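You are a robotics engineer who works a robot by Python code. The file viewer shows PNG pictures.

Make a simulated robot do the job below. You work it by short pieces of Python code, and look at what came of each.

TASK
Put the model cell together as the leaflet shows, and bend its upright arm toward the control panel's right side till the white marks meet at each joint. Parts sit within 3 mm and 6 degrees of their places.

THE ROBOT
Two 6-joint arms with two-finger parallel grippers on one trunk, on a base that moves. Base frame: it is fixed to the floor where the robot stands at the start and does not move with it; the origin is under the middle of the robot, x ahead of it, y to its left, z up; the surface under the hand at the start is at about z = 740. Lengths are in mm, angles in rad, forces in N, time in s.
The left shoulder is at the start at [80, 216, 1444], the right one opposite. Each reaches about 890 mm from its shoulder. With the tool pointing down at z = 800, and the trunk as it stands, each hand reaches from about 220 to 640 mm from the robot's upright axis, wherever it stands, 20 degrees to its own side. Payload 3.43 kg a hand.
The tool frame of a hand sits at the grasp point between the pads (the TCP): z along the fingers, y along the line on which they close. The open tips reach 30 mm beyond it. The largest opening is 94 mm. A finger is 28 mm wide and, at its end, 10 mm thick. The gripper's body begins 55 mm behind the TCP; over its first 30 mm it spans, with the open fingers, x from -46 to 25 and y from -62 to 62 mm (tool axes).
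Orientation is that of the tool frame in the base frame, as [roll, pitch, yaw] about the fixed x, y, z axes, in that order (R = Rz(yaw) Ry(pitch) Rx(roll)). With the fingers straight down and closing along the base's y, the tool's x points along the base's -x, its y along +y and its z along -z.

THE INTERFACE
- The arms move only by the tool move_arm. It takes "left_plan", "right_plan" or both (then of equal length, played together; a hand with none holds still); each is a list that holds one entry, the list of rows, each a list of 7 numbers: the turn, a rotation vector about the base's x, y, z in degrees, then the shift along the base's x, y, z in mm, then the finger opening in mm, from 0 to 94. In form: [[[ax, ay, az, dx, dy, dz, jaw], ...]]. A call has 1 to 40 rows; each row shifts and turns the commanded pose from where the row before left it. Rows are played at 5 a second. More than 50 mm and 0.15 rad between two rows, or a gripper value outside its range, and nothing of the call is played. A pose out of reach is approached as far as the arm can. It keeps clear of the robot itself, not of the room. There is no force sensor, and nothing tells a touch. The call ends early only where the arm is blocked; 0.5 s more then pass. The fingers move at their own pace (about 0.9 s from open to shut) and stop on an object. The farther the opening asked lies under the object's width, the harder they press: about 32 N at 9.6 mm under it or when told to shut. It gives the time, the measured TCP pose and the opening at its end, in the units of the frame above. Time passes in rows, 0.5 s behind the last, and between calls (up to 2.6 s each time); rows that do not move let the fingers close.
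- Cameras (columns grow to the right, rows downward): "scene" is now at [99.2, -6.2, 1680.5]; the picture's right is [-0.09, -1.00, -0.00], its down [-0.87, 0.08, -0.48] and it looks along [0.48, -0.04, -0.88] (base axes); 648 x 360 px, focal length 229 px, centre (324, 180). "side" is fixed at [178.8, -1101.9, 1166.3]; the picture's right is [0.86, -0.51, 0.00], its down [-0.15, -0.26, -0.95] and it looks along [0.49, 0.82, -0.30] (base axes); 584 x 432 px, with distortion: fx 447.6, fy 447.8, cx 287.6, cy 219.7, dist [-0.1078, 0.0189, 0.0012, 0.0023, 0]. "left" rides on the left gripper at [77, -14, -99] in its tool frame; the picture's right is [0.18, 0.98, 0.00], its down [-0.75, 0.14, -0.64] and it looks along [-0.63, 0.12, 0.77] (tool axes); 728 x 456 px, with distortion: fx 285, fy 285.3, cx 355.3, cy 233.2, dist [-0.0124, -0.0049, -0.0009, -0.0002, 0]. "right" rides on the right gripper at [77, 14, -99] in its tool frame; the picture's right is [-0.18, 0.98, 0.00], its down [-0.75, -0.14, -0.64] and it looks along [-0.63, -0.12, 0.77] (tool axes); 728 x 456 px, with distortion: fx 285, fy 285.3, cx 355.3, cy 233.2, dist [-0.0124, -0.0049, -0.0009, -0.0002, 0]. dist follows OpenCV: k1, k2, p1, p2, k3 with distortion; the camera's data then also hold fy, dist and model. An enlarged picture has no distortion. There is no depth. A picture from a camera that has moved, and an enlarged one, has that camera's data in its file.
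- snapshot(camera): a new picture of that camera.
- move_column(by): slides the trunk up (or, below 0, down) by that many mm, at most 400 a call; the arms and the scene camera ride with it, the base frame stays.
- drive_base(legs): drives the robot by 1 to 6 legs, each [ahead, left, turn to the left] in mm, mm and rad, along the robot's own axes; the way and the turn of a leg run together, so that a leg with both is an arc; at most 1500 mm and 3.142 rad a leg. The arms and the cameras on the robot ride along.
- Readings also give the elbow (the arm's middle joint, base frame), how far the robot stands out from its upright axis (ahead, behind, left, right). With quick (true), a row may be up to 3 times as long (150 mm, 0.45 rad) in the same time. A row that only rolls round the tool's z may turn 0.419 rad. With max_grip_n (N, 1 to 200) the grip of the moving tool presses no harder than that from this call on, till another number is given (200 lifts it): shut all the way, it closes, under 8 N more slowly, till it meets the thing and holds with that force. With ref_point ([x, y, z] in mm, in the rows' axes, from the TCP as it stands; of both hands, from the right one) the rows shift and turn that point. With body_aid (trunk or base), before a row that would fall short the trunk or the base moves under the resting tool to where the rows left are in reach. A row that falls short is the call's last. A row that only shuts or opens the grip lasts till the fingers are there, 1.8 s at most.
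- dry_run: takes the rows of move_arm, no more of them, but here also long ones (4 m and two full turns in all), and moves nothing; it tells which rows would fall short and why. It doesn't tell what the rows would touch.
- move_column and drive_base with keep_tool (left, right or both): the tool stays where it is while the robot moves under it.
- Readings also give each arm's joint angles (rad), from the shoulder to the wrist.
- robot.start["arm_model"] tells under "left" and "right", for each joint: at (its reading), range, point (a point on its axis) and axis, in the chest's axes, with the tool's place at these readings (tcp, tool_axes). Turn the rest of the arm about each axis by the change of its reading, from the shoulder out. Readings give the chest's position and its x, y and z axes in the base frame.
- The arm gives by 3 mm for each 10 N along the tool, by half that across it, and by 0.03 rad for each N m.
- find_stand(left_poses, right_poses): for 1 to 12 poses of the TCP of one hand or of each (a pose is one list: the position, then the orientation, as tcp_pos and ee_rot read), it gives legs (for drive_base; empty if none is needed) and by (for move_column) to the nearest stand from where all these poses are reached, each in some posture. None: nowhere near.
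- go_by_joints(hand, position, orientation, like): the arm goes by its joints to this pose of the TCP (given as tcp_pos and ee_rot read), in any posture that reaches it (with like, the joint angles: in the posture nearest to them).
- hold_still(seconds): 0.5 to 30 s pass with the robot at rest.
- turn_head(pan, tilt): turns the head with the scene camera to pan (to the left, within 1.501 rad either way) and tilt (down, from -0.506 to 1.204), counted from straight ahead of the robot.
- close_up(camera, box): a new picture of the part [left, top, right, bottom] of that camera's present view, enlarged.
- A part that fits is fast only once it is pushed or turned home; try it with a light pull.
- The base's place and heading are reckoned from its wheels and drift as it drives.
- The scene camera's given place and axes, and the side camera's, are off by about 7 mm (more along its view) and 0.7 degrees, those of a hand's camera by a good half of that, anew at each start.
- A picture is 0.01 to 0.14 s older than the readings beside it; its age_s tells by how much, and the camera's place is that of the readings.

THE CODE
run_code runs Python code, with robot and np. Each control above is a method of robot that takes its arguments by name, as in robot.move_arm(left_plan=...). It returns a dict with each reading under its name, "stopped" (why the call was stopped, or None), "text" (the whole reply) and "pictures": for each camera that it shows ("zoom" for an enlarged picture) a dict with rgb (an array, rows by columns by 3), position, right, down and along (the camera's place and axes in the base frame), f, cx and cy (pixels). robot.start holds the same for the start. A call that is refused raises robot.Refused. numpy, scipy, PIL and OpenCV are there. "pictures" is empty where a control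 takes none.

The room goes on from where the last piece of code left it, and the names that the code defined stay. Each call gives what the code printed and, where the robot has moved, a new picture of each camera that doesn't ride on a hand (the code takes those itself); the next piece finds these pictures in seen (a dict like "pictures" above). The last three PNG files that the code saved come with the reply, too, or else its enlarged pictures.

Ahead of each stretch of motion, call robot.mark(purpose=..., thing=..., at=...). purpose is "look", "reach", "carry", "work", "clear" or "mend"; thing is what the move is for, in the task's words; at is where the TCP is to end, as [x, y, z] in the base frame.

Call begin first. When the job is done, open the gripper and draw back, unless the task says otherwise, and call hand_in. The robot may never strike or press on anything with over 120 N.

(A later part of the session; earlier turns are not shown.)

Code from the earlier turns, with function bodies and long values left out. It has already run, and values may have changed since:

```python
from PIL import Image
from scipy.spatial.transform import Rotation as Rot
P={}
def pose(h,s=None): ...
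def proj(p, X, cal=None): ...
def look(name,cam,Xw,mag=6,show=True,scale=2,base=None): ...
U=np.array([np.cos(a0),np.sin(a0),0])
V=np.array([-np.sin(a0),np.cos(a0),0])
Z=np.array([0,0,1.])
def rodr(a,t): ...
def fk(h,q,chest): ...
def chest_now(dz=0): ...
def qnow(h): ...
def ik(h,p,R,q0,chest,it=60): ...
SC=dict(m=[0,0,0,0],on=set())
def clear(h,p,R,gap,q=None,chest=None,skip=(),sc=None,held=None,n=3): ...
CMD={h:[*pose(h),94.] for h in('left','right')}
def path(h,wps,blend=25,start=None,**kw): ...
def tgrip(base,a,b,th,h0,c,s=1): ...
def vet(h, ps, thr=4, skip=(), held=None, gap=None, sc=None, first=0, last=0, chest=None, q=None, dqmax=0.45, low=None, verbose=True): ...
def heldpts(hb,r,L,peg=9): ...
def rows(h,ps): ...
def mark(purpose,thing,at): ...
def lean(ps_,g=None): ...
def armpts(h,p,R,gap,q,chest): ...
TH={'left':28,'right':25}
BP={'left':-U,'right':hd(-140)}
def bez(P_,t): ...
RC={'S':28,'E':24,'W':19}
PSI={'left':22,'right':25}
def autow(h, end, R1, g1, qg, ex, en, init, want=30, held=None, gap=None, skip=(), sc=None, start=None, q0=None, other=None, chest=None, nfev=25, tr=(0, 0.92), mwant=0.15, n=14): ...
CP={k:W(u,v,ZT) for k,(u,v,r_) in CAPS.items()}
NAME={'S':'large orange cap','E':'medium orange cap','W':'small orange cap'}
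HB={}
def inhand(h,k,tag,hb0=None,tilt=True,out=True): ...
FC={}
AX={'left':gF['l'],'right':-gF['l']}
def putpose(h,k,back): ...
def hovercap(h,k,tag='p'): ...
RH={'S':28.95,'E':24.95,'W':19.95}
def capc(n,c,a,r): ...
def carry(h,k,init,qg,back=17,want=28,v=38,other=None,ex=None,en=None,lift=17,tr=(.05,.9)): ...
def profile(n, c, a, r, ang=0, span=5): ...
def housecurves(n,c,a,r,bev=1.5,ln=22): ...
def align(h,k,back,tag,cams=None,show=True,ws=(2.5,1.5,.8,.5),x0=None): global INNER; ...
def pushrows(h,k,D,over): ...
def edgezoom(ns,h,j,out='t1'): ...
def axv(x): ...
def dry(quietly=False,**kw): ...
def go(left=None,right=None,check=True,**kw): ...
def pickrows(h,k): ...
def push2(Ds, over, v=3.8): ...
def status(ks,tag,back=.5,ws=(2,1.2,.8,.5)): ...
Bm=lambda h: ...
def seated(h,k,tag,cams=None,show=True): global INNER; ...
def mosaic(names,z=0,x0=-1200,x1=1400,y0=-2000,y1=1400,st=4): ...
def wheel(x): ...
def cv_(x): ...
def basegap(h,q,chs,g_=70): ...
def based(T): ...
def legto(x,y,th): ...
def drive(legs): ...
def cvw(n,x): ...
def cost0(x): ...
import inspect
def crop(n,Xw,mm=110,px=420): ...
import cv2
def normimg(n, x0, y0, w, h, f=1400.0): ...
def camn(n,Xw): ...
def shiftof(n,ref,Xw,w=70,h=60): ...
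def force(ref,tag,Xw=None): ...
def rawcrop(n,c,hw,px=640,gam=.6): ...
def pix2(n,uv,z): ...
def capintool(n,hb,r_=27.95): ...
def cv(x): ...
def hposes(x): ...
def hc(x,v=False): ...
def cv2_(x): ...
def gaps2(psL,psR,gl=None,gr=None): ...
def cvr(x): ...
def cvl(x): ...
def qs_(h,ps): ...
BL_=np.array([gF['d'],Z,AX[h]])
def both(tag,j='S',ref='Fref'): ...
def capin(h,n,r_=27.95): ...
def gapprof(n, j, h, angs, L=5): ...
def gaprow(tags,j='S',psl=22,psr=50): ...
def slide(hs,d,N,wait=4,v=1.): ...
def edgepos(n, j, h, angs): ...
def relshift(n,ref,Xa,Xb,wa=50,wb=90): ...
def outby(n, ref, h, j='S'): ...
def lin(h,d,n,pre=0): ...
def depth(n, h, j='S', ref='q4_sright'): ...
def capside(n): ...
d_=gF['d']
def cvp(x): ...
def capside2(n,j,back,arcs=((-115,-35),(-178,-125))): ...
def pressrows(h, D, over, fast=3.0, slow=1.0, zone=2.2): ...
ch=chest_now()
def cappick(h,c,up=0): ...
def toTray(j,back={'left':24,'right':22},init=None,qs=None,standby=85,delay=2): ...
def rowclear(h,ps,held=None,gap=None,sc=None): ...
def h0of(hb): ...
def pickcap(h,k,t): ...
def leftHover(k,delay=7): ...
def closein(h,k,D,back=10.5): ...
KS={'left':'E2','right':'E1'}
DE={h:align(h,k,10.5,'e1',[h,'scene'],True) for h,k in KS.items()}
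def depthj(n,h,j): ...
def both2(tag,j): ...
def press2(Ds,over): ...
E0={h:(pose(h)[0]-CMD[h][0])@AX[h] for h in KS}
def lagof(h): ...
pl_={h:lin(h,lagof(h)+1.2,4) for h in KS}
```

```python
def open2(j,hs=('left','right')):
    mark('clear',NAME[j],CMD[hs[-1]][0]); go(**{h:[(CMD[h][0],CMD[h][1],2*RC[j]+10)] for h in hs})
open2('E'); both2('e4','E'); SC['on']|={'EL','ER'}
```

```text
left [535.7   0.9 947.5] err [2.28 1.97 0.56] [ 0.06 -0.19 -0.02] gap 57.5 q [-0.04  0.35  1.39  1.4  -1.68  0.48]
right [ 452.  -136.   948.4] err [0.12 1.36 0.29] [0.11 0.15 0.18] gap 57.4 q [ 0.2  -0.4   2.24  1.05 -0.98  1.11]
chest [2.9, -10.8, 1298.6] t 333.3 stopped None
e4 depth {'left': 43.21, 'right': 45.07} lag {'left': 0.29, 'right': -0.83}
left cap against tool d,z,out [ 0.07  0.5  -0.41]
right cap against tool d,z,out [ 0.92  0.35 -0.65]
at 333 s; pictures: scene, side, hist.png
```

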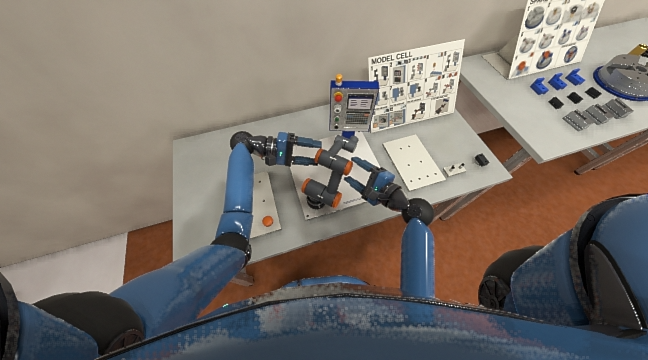

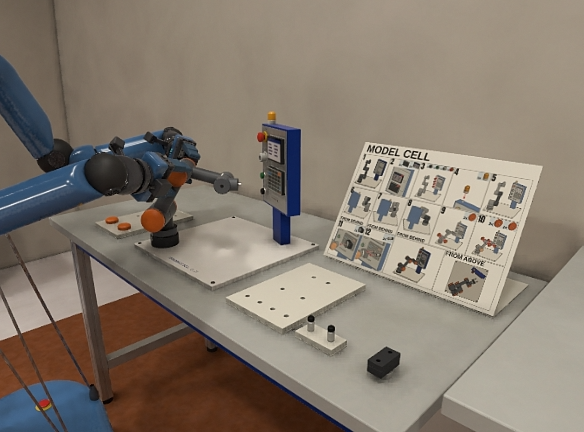

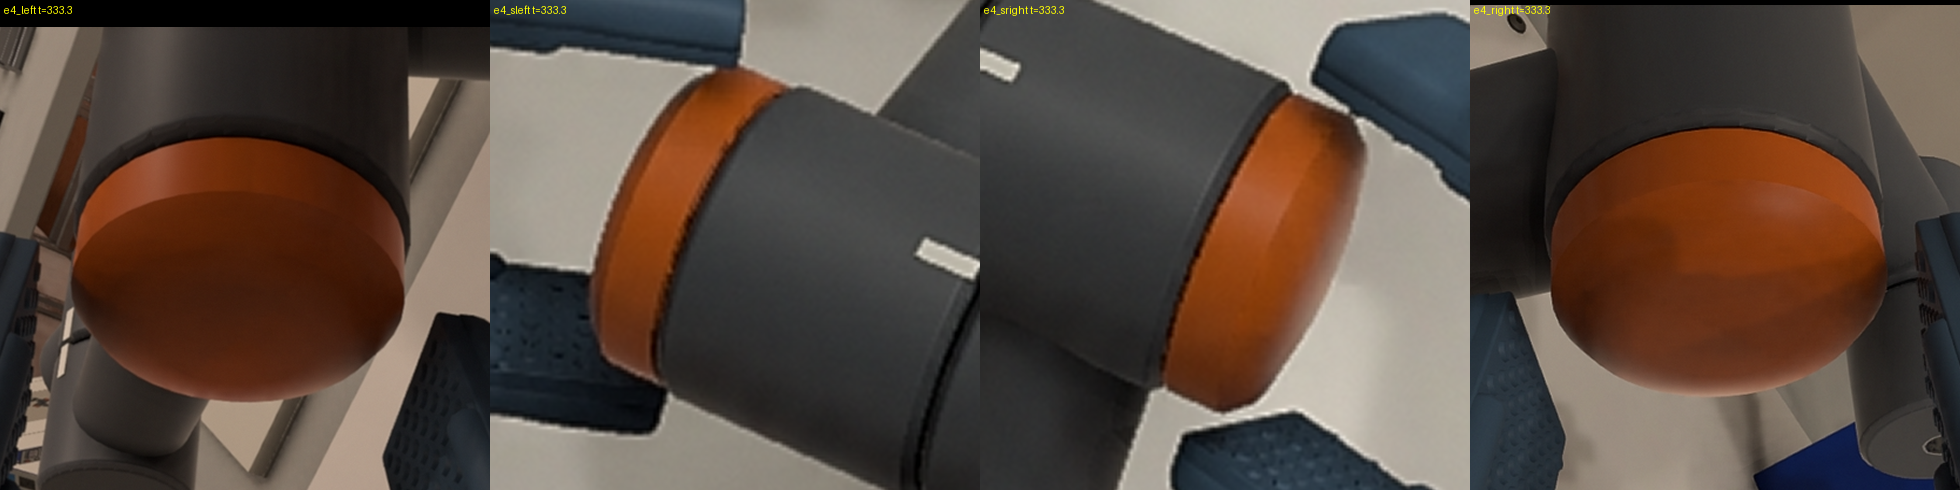

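```python
QP={'right':[-1.0,.2,1.5,-.27,-1.3,.67],'left':[.3,-.4,2.1,0,-1.3,0]}
pl_=toTray('W',delay=0,init=[[310,-110,980],[300,60,920]])
for h in pl_: rowclear(h,pl_[h])
```

```text
autow [495. 162. 957. 420. 245. 924.] viol 0.0 len 410.0
left 18 rows; ik err 0.0 margin 0.15 min|j6| 1.42 max dq 0.14 q end [ 0.49 -0.42  2.32  0.13 -1.42 -0.26] [(2.5, 0, ('fing', 'mel')), (24.5, 0, ('fing', 'mfo')), (48.5, 0, ('fing', 'msh')), (49.6, 17, ('fing', 'W2'))]
autow [ 315. -180.  878.  308.  -31.  861.] viol 1.8 len 437.0
right 22 rows; ik err 0.0 margin 0.15 min|j6| 0.99 max dq 0.17 q end [-1.02  0.2   1.63 -0.31 -1.52  0.77] [(3.9, 0, ('fing', 'mel')), (10.2, 0, ('fing', 'mup')), (14.6, 21, ('fing', 'W1')), (25.2, 21, ('fing', 'ctray'))]
left hand would fall short: row 16, 17, 18 (row 16: the arm would meet the robot's body; short by 19.0 mm and 0.105 rad; the last pose is in reach with the trunk moved by -100.0 mm; with body_aid the robot looks for a place from which the rows are in reach)
right hand would fall short: row 20, 21, 22 (row 20: the arm would meet the robot's body; short by 7.0 mm and 0.017 rad; no clear posture reaches the last pose from here; it does with the base 0.0 mm ahead and 100.0 to the left; it does with 
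[102, 118, 138, 164, 180, 196, 210, 222, 230, 235, 236, 234, 229, 212, 187, 163, 137, 111, 83, 61, 48, 45] False
left 2f:mel 2f:mel 11f:mel 28f:mel 40f:mel 55f:mel 71f:mel 92f:mel 114f:msh 124f:msh 122f:W1 103f:W2 90f:W2 84f:W2 79f:W2 64f:W2 54f:W2 50f:W2
right 4f:mel 4f:mel 12f:mel 23f:mel 26f:mel 27f:mel 28f:mel 30f:mel 31f:mel 43f:mel 35f:msh 33f:msh 28f:msh 33f:msh 44f:msh 54f:msh 62f:msh 69f:msh 53f:W1 39f:W1 22f:W1 15f:W1
at 333 s; pictures: scene, side
```

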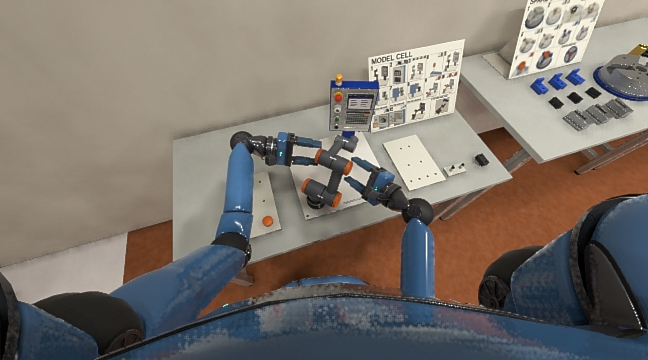

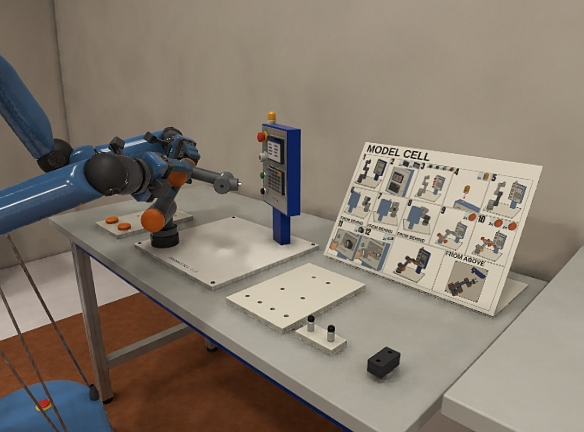

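```python
def reachok(h,p,R,qg):
    qb=ik(h,p,R,qg,ch)[0]; qa=qnow(h); ps=[fk(h,qa+t*(qb-qa),ch)[:2]+(50.,) for t in np.linspace(0,1,15)[1:-1]]+[(p,R,50.)]
    r=robot.dry_run(**{h+'_plan':[rows(h,ps)]}); return 'OK' if 'every row is in reach' in r['text'] else r['text'][:110]
sc0={'m':SC['m'],'on':SC['on']}
for h,k,yaws in(('right','W1',(0,20,40,60,80,100)),('left','W2',(0,-20,-40,20))):
    for yaw in yaws:
        b=rodr(Z,np.radians(yaw))@-U; p,R=tgrip(CP[k]+22*Z,Z,b,TH[h],2.6,2.5,1); q,e=ik(h,p,R,QP[h],ch); p2,R2=tgrip(CP[k],Z,b,TH[h],2.6,2.5,1); q2,e=ik(h,p2,R2,q,ch)
        print(h,yaw,q.round(2),[c for c in clear(h,p2,R2,54,q2,ch,(),sc0,n=8) if c[1]!='fing'][:1],reachok(h,p,R,q))
```

```text
right 0 [-1.02  0.2   1.63 -0.31 -1.52  0.77] [(69.4, 'body', 'W1')] right hand would fall short: row 14 (row 14: the arm would meet the other arm; short by 25.0 mm and 0.14 rad; 
right 20 [-0.96  0.15  1.69 -0.16 -1.44  0.38] [(69.4, 'body', 'W1')] right hand would fall short: row 14 (row 14: the arm would meet the other arm; short by 16.0 mm and 0.087 rad;
right 40 [-0.89  0.14  1.71  0.01 -1.41 -0.03] [(65.5, 'body', 'msh')] OK
right 60 [-0.81  0.16  1.68  0.19 -1.45 -0.44] [(54.0, 'body', 'msh')] OK
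right 80 [-0.75  0.21  1.61  0.33 -1.53 -0.83] [(39.5, 'cam', 'msh')] OK
right 100 [-0.72  0.29  1.51  0.41 -1.64 -1.18] [(5.4, 'cam', 'msh')] right hand would fall short: row 14 (row 14: the arm would meet the other arm; short by 9.0 mm and 0.087 rad; 
left 0 [ 0.06 -0.45  2.25 -0.08 -1.31  0.16] [(68.8, 'body', 'W2')] OK
left -20 [ 0.24 -0.44  2.24  0.17 -1.34 -0.37] [(68.8, 'body', 'W2')] OK
left -40 [ 0.38 -0.38  2.2   0.36 -1.49 -0.82] [(68.8, 'body', 'W2')] OK
left 20 [-0.1  -0.41  2.22 -0.3  -1.42  0.66] [(60.5, 'body', 'W1')] OK
at 333 s; pictures: scene, side
```

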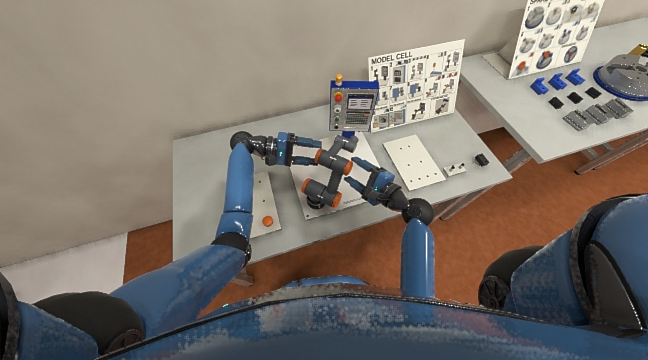

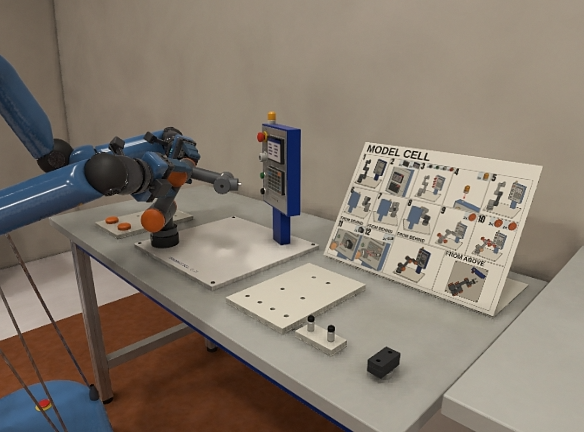

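```python
BP['right']=rodr(Z,np.radians(40))@-U; QP={'right':[-.89,.14,1.7,0,-1.4,0],'left':[.2,-.3,2.1,0,-1.3,0]}
def toTray(j,back={'left':24,'right':22},init=None,standby=None,delay=0):
    ch=chest_now(); r_=RC[j]; out={}
    h='left'; p,R,g=CMD[h]; o1=path(h,[(p+back[h]*AX[h],R,g)],v=14,v0=4,v1=14,acc=7); st=o1[-1]; pe,Re=cappick(h,CP[j+'2'],0); pe=pe+standby
    w=autow(h,pe,Re,2*r_+16,QP[h],50*AX[h]+10*Z,20*Z+10*U,[list(st[0]*.6+pe*.4+[0,20,20]),list(st[0]*.3+pe*.7+[0,10,20])],want=35,start=st,tr=(.05,.95))
    out[h]=o1+path(h,w,blend=15,v=42,start=st,v0=14); qL=vet(h,out[h],thr=6,first=3,low=0); oth=armpts(h,*out[h][-1],qL,ch)
    h='right'; p,R,g=CMD[h]; o1=path(h,[(p+back[h]*AX[h],R,g)],v=14,v0=4,v1=14,acc=7); st=o1[-1]; pe,Re=cappick(h,CP[j+'1'],22)
    w=autow(h,pe,Re,2*r_+16,QP[h],30*AX[h]-30*d_,70*Z,init,want=32,start=st,other=oth,tr=(.05,.9),nfev=40,n=16)
    out[h]=[(p,R,g)]*delay+o1+path(h,w,blend=15,v=42,start=st,v0=14,v1=4); vet(h,out[h],thr=6,first=3+delay,low=0)
    ds=gaps2(out['left'],out['right']); ok=dry(**out); print(ds,ok); return out,ok and min(ds)>35
pl_,ok=toTray('W',init=[[320,-120,940],[310,20,900]],standby=65*V+55*U+50*Z)
for h in pl_: rowclear(h,pl_[h])
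if ok: mark('reach',NAME['W'],cappick('right',CP['W1'])[0]); go(**pl_); tR=hovercap('right','W1')
```

```text
autow [518. 150. 924. 464. 238. 891.] viol 0.0 len 369.0
left 18 rows; ik err 0.0 margin 0.19 min|j6| 1.45 max dq 0.11 q end [ 0.36 -0.27  2.21  0.07 -1.45 -0.13] [(2.5, 0, ('fing', 'mel')), (24.5, 0, ('fing', 'mfo')), (48.5, 0, ('fing', 'msh')), (53.2, 17, ('fing', 'ctray'))]
autow [ 278. -151.  901.  323.   10.  879.] viol 1.4 len 429.0
right 25 rows; ik err 0.0 margin 0.15 min|j6| 0.99 max dq 0.13 q end [-0.88  0.14  1.71  0.01 -1.41 -0.03] [(3.9, 0, ('fing', 'mel')), (10.2, 0, ('fing', 'mup')), (14.6, 24, ('fing', 'W1')), (25.2, 24, ('fing', 'ctray'))]
right hand would fall short: row 5, 6, 7, 8 (row 5: the arm would meet the robot's body; short by 7.0 mm and 0.07 rad; another posture of the arm reaches the last pose; with body_aid the robot looks for a place from which the rows are in reach)
[102, 118, 138, 163, 177, 193, 208, 222, 233, 243, 251, 255, 247, 235, 219, 199, 175, 152, 130, 111, 94, 83, 65, 57, 56] False
left 2f:mel 2f:mel 11f:mel 28f:mel 40f:mel 54f:mel 69f:mel 89f:mel 102f:msh 109f:ctray 99f:ctray 89f:ctray 81f:ctray 74f:ctray 72f:ctray 69f:ctray 61f:ctray 53f:ctray
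right 4f:mel 4f:mel 12f:mel 20f:mel 22f:mel 24f:mel 29f:mel 31f:mel 39f:mel 51f:msh 44f:msh 36f:msh 31f:msh 31f:msh 38f:msh 44f:msh 50f:msh 55f:msh 59f:msh 64f:msh 69f:msh 58f:W1 42f:W1 23f:W1 15f:W1
at 333 s; pictures: scene, side
```

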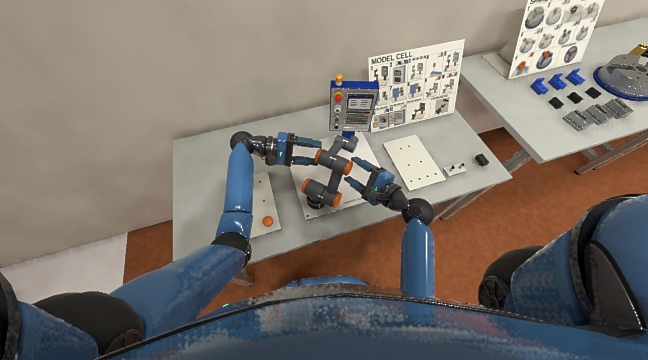

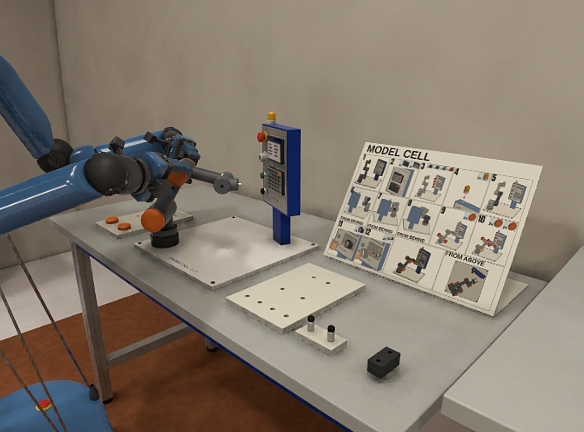

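```python
print(qs_('right',pl_['right'])[2:10,:2].round(2).tolist())
src=inspect.getsource(autow).replace("r+=[max(0,wn-cl(p,R,g,q)),max(0,m0-margin(h,q).min())*200+e]","r+=[max(0,wn-cl(p,R,g,q)),max(0,m0-margin(h,q).min())*200+e+300*max(0,min(q[0]-.27-.45*(q[1]+.5),-.3-q[1]))]")
exec(src)
h='right'; p,R,g=CMD[h]; o1=path(h,[(p+20*AX[h],R,g)],v=14,v0=4,v1=12,acc=7); st=o1[-1]; pe,Re=cappick(h,CP['W1'],22); qL=qs_('left',pl_['left'])[-1]; oth=armpts('left',*pl_['left'][-1],qL,ch)
w=autow(h,pe,Re,54,QP[h],22*AX[h]-15*d_-10*Z,70*Z,[[310,-130,900],[315,10,880]],want=28,start=st,other=oth,tr=(.02,.85),nfev=40,n=16)
pl_[h]=o1+path(h,w,blend=15,v=42,start=st,v0=12,v1=4); vet(h,pl_[h],thr=6,first=3,low=0); rowclear(h,pl_[h]); print(qs_(h,pl_[h])[2:10,:2].round(2).tolist())
ds=gaps2(pl_['left'],pl_['right']); ok=dry(**pl_) and min(ds)>35; print(ds)
if ok: mark('reach',NAME['W'],cappick('right',CP['W1'])[0]); go(**pl_); tR=hovercap('right','W1')
```

```text
[[0.3, -0.42], [0.34, -0.45], [0.37, -0.46], [0.38, -0.46], [0.38, -0.47], [0.36, -0.48], [0.31, -0.49], [0.24, -0.5]]
autow [178.  -3. 861. 235.  54. 841.] viol 10.7 len 467.0
right 24 rows; ik err 0.0 margin 0.15 min|j6| 1.0 max dq 0.17 q end [-0.88  0.14  1.71  0.01 -1.41 -0.03] [(4.0, 0, ('fing', 'mel')), (12.9, 0, ('fing', 'mup')), (14.6, 23, ('fing', 'W1')), (25.2, 23, ('fing', 'ctray'))]
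right 4f:mel 10f:mel 10f:mel 10f:mel 10f:mel 16f:mel 38f:msh 40f:msh 47f:msh 60f:msh 74f:msh 87f:msh 90f:table 85f:table 79f:table 76f:table 74f:table 74f:table 72f:ctray 64f:ctray 56f:W1 40f:W1 24f:W1 15f:W1
[[0.3, -0.42], [0.31, -0.44], [0.31, -0.46], [0.27, -0.5], [0.21, -0.54], [0.11, -0.58], [-0.01, -0.61], [-0.17, -0.63]]
every row is in reach
[104, 126, 137, 154, 167, 182, 195, 205, 212, 218, 209, 192, 175, 161, 145, 130, 121, 114, 104, 95, 87, 67, 57, 56]
left [401.5 324.4 838.2] err [ 1.87  0.81 -0.02] [ 0.19 -0.03  0.19] gap 54.5 q [ 0.36 -0.27  2.21  0.06 -1.45 -0.13]
right [385.8 164.4 810.9] err [ 0.43 -0.13  0.62] [-0.39 -0.21  0.07] gap 53.4 q [-0.89  0.14  1.71  0.01 -1.41 -0.03]
chest [3.0, -10.7, 1298.6] t 338.9 stopped None
fit [-1.32  1.59  1.29] n [47, 38] med res 0.052
true tool [386.31 164.   809.23] CMD [385.37 164.53 810.28] diff [ 0.94 -0.53 -1.05]
at 339 s; pictures: scene, side, f_rp_W1.png
```

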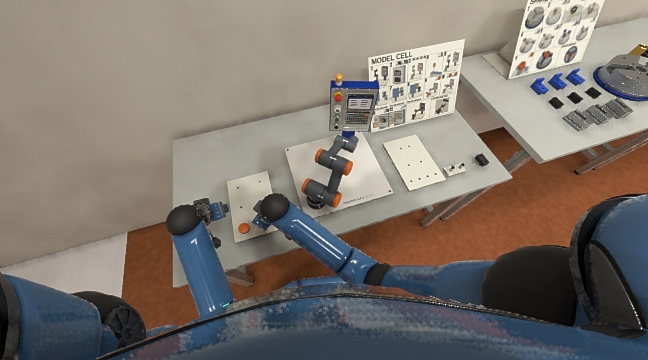

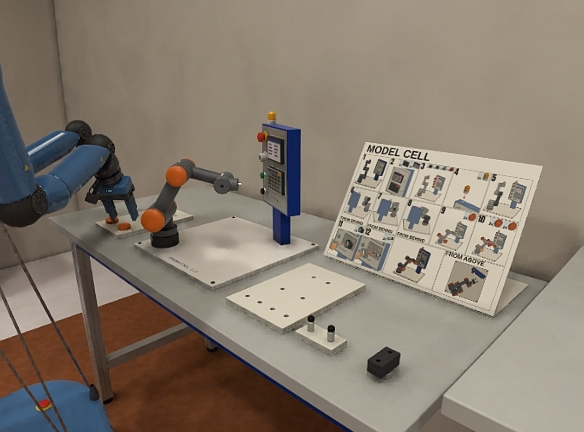

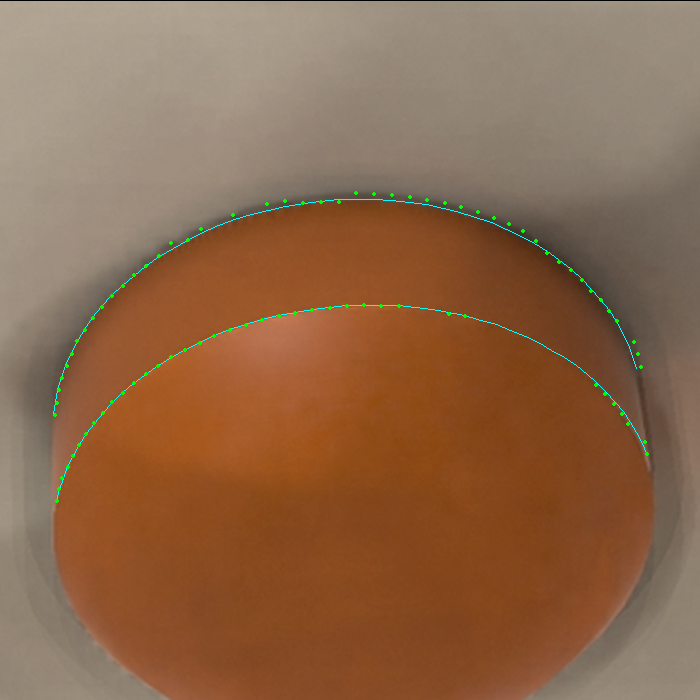

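```python
pickcap('right','W1',tR); SC['on']|={'W1'}; PSI['right']=32
oth=armpts('left',*CMD['left'],qnow('left'),ch)
psR=carry('right','W1',[[380,60,1080],[420,-170,1080]],[.2,-.1,1.9,1.15,-.95,.9],back=16,want=32,other=oth,en=40*AX['right']+25*Z)
rowclear('right',psR,heldpts(HB['right'],19,13),38); print(qs_('right',psR)[8:,:2].round(2).tolist(),dry(right=psR))
```

```text
right 3 rows; ik err 0.0 margin 0.62 min|j6| 1.34 max dq 0.03 q end [-0.88  0.13  1.65  0.01 -1.34 -0.03] [(4.9, 2, ('fing', 'W1')), (15.2, 2, ('fing', 'table')), (24.7, 2, ('fing', 'W2')), (65.3, 1, ('body', 'msh'))]
left [401.4 324.4 838.2] err [ 1.77  0.81 -0.02] [ 0.19 -0.03  0.19] gap 54.5 q [ 0.36 -0.27  2.21  0.06 -1.45 -0.13]
right [383.6 164.8 789. ] err [-1.77  0.27  0.72] [ 0.11 -0.11  0.01] gap 47.3 q [-0.89  0.13  1.66  0.01 -1.34 -0.03]
chest [2.9, -10.7, 1298.6] t 340.1 stopped None
fit [-0.41 -0.29  0.01 -0.    0.  ] n [42, 50] med res 0.021
rd_W1 in tool [12.13 -0.29 33.42] [-0.42 -0.   -0.91]
h0 2.44 side -0.29
left [401.4 324.4 838.2] err [ 1.77  0.81 -0.02] [ 0.19 -0.03  0.19] gap 54.5 q [ 0.36 -0.27  2.21  0.06 -1.45 -0.13]
right [383.7 164.8 788.7] err [-1.67  0.27  0.42] [ 0.11 -0.11  0.01] gap 36.1 q [-0.89  0.13  1.65  0.01 -1.34 -0.03]
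chest [2.9, -10.7, 1298.6] t 340.9 stopped None
fit [-0.27  0.41 -0.18  0.    0.  ] n [45, 46] med res 0.019
rc_W1 in tool [11.86  0.12 33.25] [-0.42 -0.   -0.91]
h0 2.16
autow [ 466.   13. 1091.  516. -114. 1170.] viol 1.2 len 572.0
right 26 rows; ik err 0.0 margin 0.19 min|j6| 1.03 max dq 0.11 q end [ 0.32 -0.15  1.94  1.16 -1.03  0.93] [(-3.5, 0, ('held', 'ctray')), (7.0, 25, ('held', 'mwr')), (7.5, 0, ('fing', 'ctray')), (8.5, 0, ('held', 'table'))]
right -4h:ctray 3h:ctray 9h:ctray 24h:ctray 45h:ctray 62b:msh 67b:msh 65f:msh 54b:mel 47b:mel 47b:mel 40f:mel 32f:mel 29f:mel 32f:mel 33f:mel 33f:mel 31f:mel 29f:mel 29f:mel 30f:mel 33f:mel 24h:mwr 15h:mwr 12h:mwr 7h:mwr
every row is in reach
[[-0.6, 0.12], [-0.52, 0.13], [-0.44, 0.14], [-0.36, 0.15], [-0.27, 0.16], [-0.19, 0.16], [-0.1, 0.15], [-0.02, 0.14], [0.05, 0.12], [0.12, 0.09], [0.18, 0.05], [0.23, 0.02], [0.28, -0.03], [0.31, -0.07], [0.33, -0.11], [0.34, -0.14], [0.33, -0.15], [0.32, -0.15]] True
at 341 s; pictures: scene, side, 1493_zoom.png, 1497_zoom.png
```

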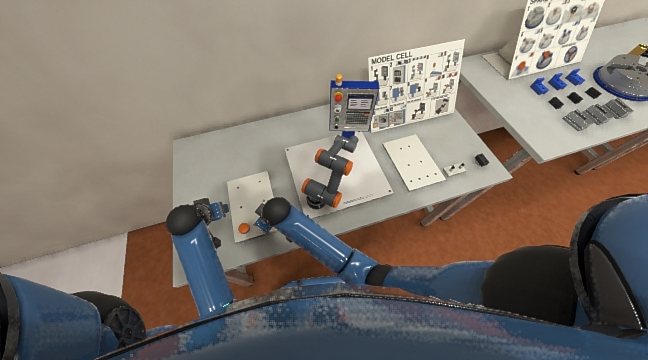

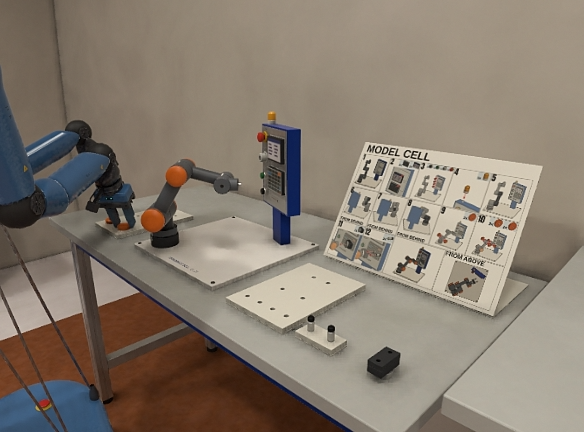

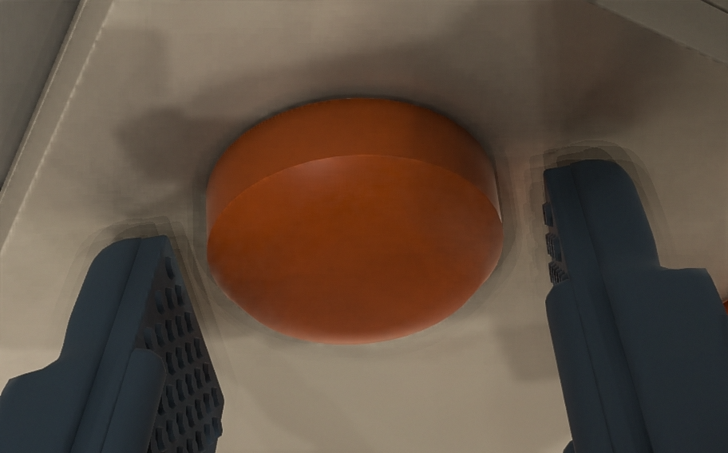

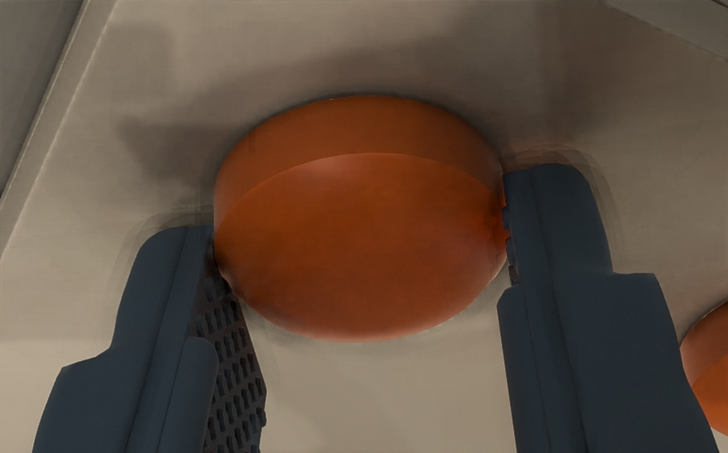

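```python
psR=carry('right','W1',[[466,13,1091],[516,-114,1170]],[.2,-.1,1.9,1.15,-.95,.9],back=16,want=34,other=oth,en=65*AX['right']+10*Z)
rowclear('right',psR,heldpts(HB['right'],19,13),38)
h='left'; p,R,g=CMD[h]; pe,Re=cappick(h,CP['W2'],22); w=[(bez([p,p*.6+pe*.4+12*Z,pe+28*Z,pe],t),Re,g) for t in np.linspace(0,1,9)[1:]]
psL=[(p,R,g)]*7+path(h,w,blend=10,v=22,v1=4); vet(h,psL,thr=8); ds=gaps2(psL,psR,None,38); print(ds); assert min(ds)>35
mark('carry',NAME['W'],psR[-1][0]); go(left=psL,right=psR)
tL=hovercap('left','W2')
```

```text
autow [ 452.    1. 1101.  508. -150. 1179.] viol 1.3 len 588.0
right 26 rows; ik err 0.0 margin 0.15 min|j6| 1.03 max dq 0.12 q end [ 0.32 -0.15  1.94  1.16 -1.03  0.93] [(-3.5, 0, ('held', 'ctray')), (7.0, 25, ('held', 'mwr')), (7.5, 0, ('fing', 'ctray')), (8.5, 0, ('held', 'table'))]
right -4h:ctray 3h:ctray 9h:ctray 24h:ctray 46h:ctray 64b:msh 68f:msh 64f:msh 56b:mel 50b:mel 50b:mel 40f:mel 34f:mel 32f:mel 35f:mel 35f:mel 34f:mel 32f:mel 30f:mel 30f:mel 32f:mel 38f:mel 35h:mwr 25h:mwr 16h:mwr 7h:mwr
left 13 rows; ik err 0.0 margin 0.28 min|j6| 1.31 max dq 0.07 q end [ 0.06 -0.45  2.25 -0.08 -1.31  0.16] [(14.6, 12, ('fing', 'W2')), (25.2, 12, ('fing', 'ctray')), (37.2, 12, ('fing', 'table')), (88.6, 12, ('body', 'W2'))]
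[57, 57, 56, 57, 61, 81, 94, 105, 114, 125, 146, 178, 214, 244, 274, 300, 301, 301, 301, 301, 301, 301, 300, 298, 298, 299]
left [363.2 248.8 811.9] err [1.05 1.66 1.68] [ 0.19 -0.03  0.19] gap 54.5 q [ 0.06 -0.45  2.25 -0.08 -1.31  0.17]
right [ 534.  -188.8  923.3] err [-2.48  1.3   0.81] [-0.12 -0.01 -0.02] gap 36.1 q [ 0.32 -0.15  1.94  1.16 -1.03  0.92]
chest [2.8, -10.8, 1298.6] t 346.6 stopped None
fit [-1.47  1.1   1.49] n [49, 49] med res 0.062
true tool [363.49 247.03 810.83] CMD [362.15 247.14 810.22] diff [ 1.34 -0.12  0.61]
at 347 s; pictures: scene, side, f_lp_W2.png
```

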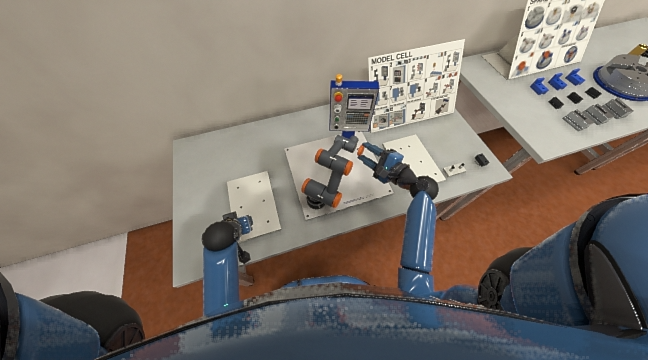

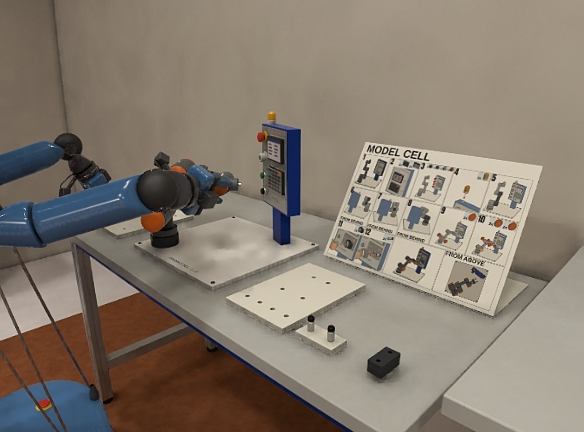

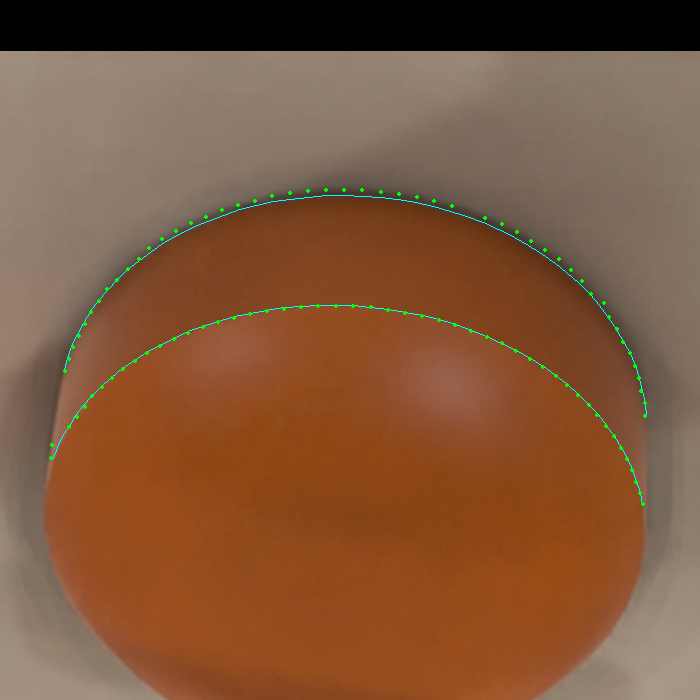

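```python
pickcap('left','W2',tL); SC['on']|={'W2'}
p1,R1=putpose('left','W2',16); q,e=ik('left',p1,R1,[0,.4,1.3,1.4,-1.65,.4],ch); print(q,clear('left',p1,R1,38,q,ch,(),None,None,n=5))
psL=carry('left','W2',[[440,230,900],[640,100,940]],[0,.4,1.3,1.4,-1.65,.4],back=16,want=32,en=60*AX['left']+10*d_)
rowclear('left',psL,heldpts(HB['left'],19,13),38); print(gaps2(psL,None,38,38),dry(left=psL))
```

```text
left 4 rows; ik err 0.0 margin 0.33 min|j6| 1.24 max dq 0.02 q end [ 0.06 -0.46  2.18 -0.08 -1.24  0.17] [(5.0, 3, ('fing', 'W2')), (15.2, 3, ('fing', 'table')), (68.8, 3, ('body', 'W2')), (73.8, 3, ('body', 'ctray'))]
left [362.1 248.3 788.4] err [-0.05  1.16  0.18] [ 0.19 -0.03  0.19] gap 48.7 q [ 0.06 -0.46  2.18 -0.08 -1.24  0.17]
right [ 533.9 -188.8  923.5] err [-2.58  1.3   1.01] [-0.15 -0.08  0.07] gap 36.1 q [ 0.32 -0.15  1.95  1.16 -1.03  0.92]
chest [2.9, -10.8, 1298.6] t 347.8 stopped None
fit [-0.4  -0.73  0.19  0.   -0.  ] n [43, 50] med res 0.025
ld_W2 in tool [12.32 -0.73 33.66] [-0.47  0.   -0.88]
h0 2.58 side -0.73
left [362.2 248.3 788.2] err [ 0.05  1.16 -0.02] [ 0.19 -0.03  0.19] gap 36.7 q [ 0.06 -0.46  2.18 -0.08 -1.24  0.17]
right [ 533.9 -188.8  923.5] err [-2.58  1.3   1.01] [-0.15 -0.08  0.07] gap 36.1 q [ 0.32 -0.15  1.95  1.16 -1.03  0.92]
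chest [2.9, -10.8, 1298.6] t 348.6 stopped None
fit [-0.38  0.73 -0.27 -0.   -0.  ] n [38, 47] med res 0.028
lc_W2 in tool [11.93 -0.   33.4 ] [-0.47  0.   -0.88]
h0 2.17
[-0.11  0.7   0.72  1.39 -1.55  0.19] [(18.0, 'fing', 'mwr'), (27.1, 'fing', 'mfo'), (51.8, 'fing', 'bsil'), (53.6, 'fing', 'bgrn'), (59.7, 'fing', 'mfl')]
autow [463. 168. 893. 564.  86. 914.] viol 0.0 len 438.0
left 19 rows; ik err 0.0 margin 0.17 min|j6| 1.26 max dq 0.21 q end [-0.11  0.7   0.71  1.39 -1.55  0.19] [(-3.5, 0, ('held', 'ctray')), (7.0, 18, ('held', 'mwr')), (7.5, 0, ('fing', 'ctray')), (8.5, 0, ('held', 'table'))]
left -4h:ctray 3h:ctray 9h:ctray 23h:ctray 34h:ctray 47h:ctray 60h:ctray 73h:ctray 83f:ctray 73f:msh 64f:msh 59h:msh 60h:msh 59f:mel 54h:mel 54h:mwr 38h:mwr 20h:mwr 7h:mwr
every row is in reach
[299, 299, 299, 297, 293, 289, 291, 296, 300, 271, 242, 217, 194, 177, 163, 152, 138, 120, 107] True
at 349 s; pictures: scene, side, 1508_zoom.png, 1512_zoom.png
```

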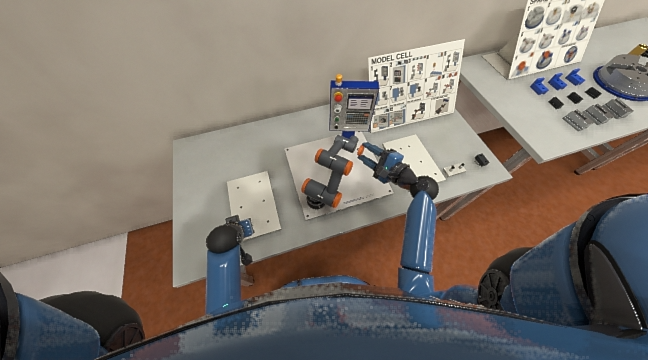

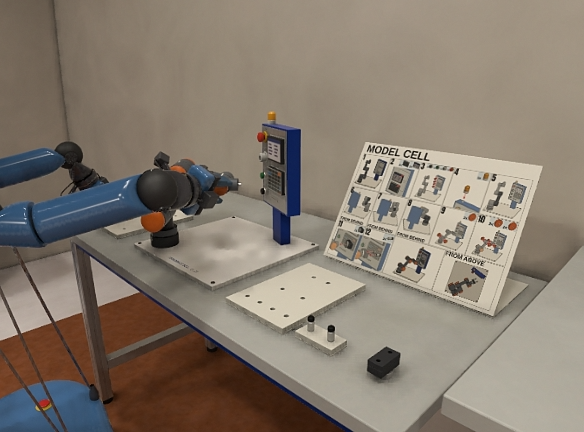

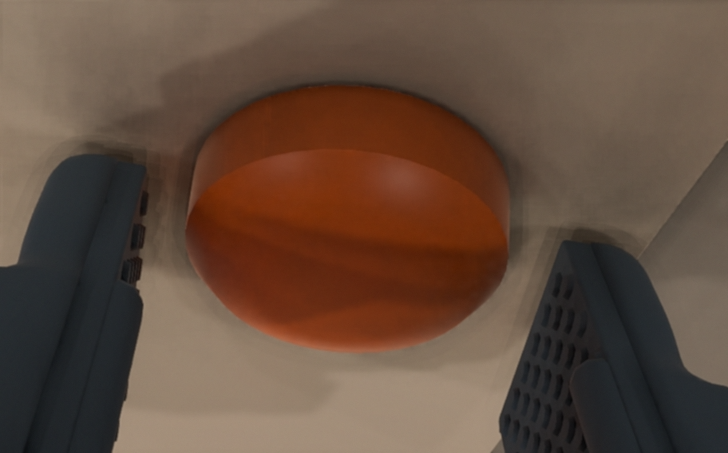

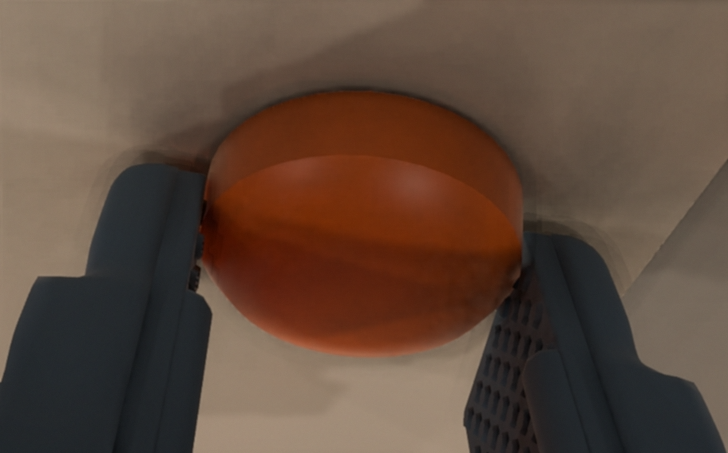

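```python
mark('carry',NAME['W'],psL[-1][0]); go(left=psL); KS={'left':'W2','right':'W1'}
for h,k in KS.items(): HB[h]=inhand(h,k,'w0',HB[h],out=False); print('h0',h0of(HB[h]))
DE={h:align(h,k,16,'w0',[h,'scene'],True) for h,k in KS.items()}
for h in DE: print(h,np.array([d_,Z,AX[h]])@DE[h])
```

```text
left [624.5 -40.1 923.2] err [-0.85  1.29  0.43] [ 0.09 -0.01  0.12] gap 36.7 q [-0.11  0.69  0.73  1.4  -1.55  0.19]
right [ 533.7 -188.9  923.5] err [-2.78  1.2   1.01] [-0.15 -0.08  0.07] gap 36.1 q [ 0.32 -0.15  1.95  1.16 -1.03  0.92]
chest [2.6, -10.9, 1298.6] t 352.8 stopped None
fit [-0.01 -0.03  0.64  0.65 -0.32] n [50, 48] med res 0.021
lw0_W2 in tool [11.93 -0.03 34.03] [-0.48  0.01 -0.88]
h0 2.688897674943594
fit [-0.05 -0.    0.66  0.51  0.26] n [50, 36] med res 0.014
rw0_W1 in tool [11.81  0.12 33.91] [-0.43 -0.01 -0.9 ]
h0 2.711972785542901
fit [-0.87  0.68  1.02 -0.93 -0.65 -0.17 -0.31  0.83 -1.14] n [50, 45, 0, 14, 4, 20, 36, 4, 5, 28, 14, 0, 30] med res 0.038
W2 cap offset d,z,axial [-0.87  0.68  1.02] tilt 0.58
fit [-1.78  1.48  0.32  0.41  1.55 -1.7   0.98 -0.18 -2.73] n [50, 31, 13, 11, 17, 28, 36, 5, 0, 14, 8, 30] med res 0.038
W1 cap offset d,z,axial [-1.78  1.48  0.32] tilt 0.55
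left [-0.87  0.68 17.02]
right [-1.78  1.48 16.32]
at 353 s; pictures: scene, side, f_w0W2_left.png, f_w0W1_right.png
```

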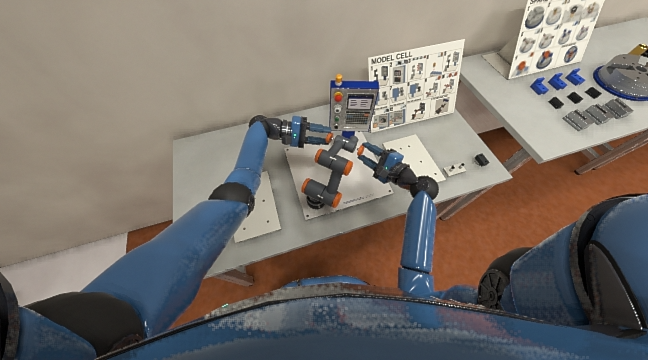

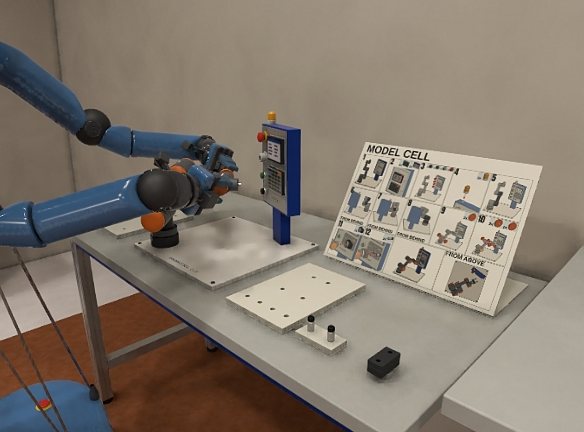

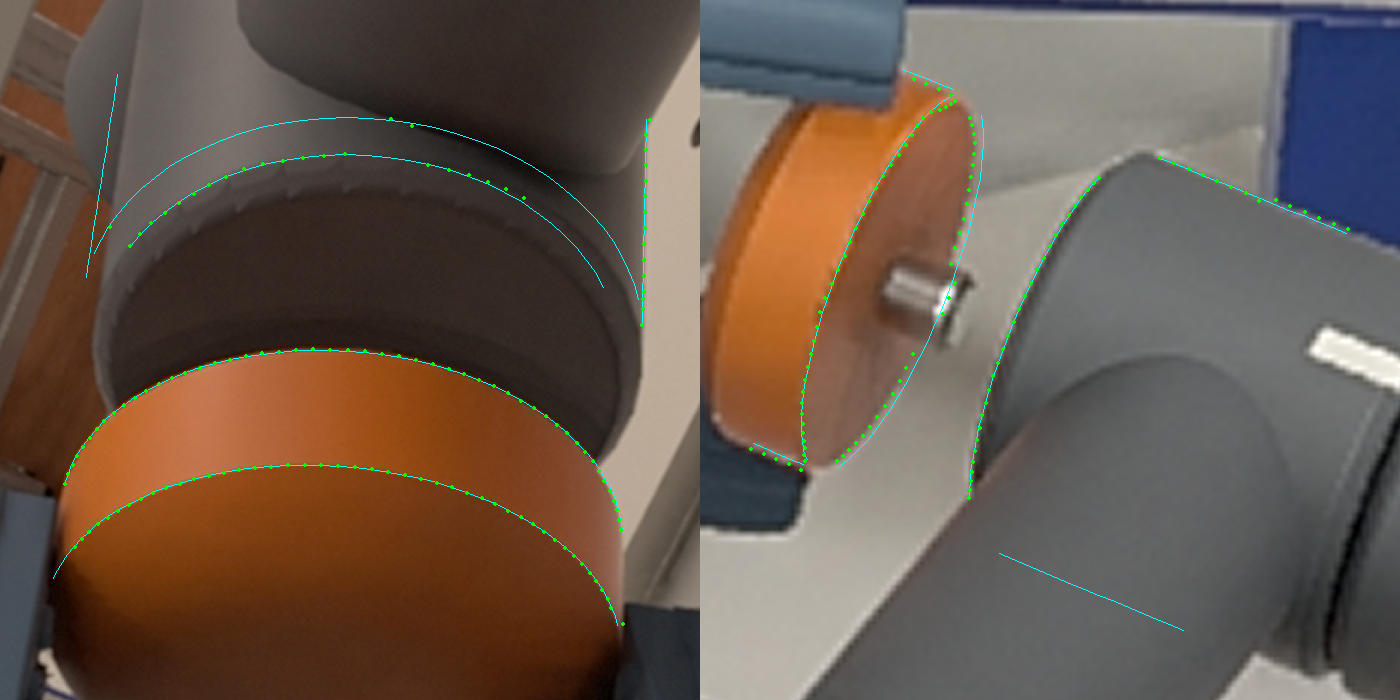

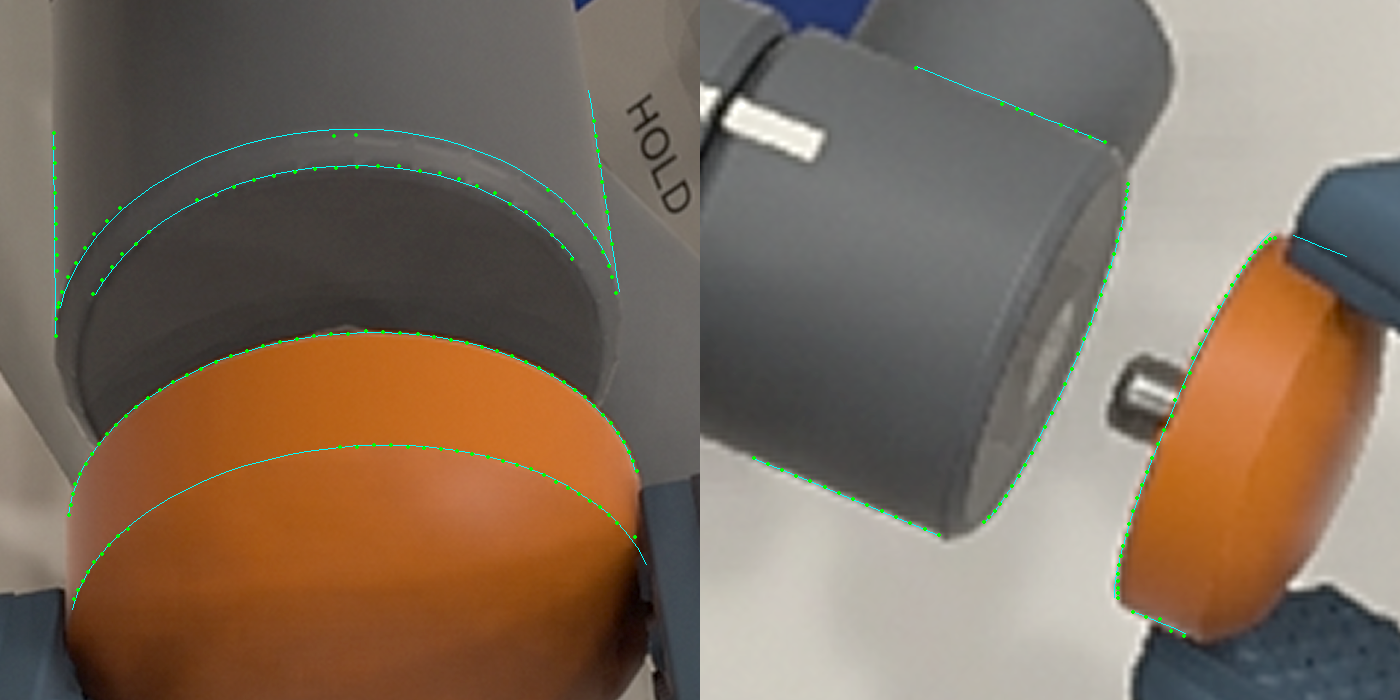

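```python
for x0 in([2,0,-1],[3,-1,0]):
    D=align('left','W2',16,'w0',['left','scene'],True,x0=x0); print(x0,BL_@D)
```

```text
fit [ 2.73  0.43 -1.3  -2.69  2.8  -0.06 -0.19  0.77 -1.08] n [50, 45, 14, 0, 4, 11, 18, 0, 0, 10, 14, 0, 30] med res 0.038
W2 cap offset d,z,axial [ 2.73  0.43 -1.3 ] tilt 0.58
[2, 0, -1] [ 2.73  0.43 14.7 ]
fit [ 1.23  0.94 -0.2  -1.96  0.95 -0.63 -0.19  0.78 -1.13] n [50, 45, 14, 0, 5, 18, 13, 0, 0, 12, 14, 0, 30] med res 0.037
W2 cap offset d,z,axial [ 1.23  0.94 -0.2 ] tilt 0.58
[3, -1, 0] [ 1.23  0.94 15.8 ]
at 353 s; pictures: f_w0W2_left.png
```

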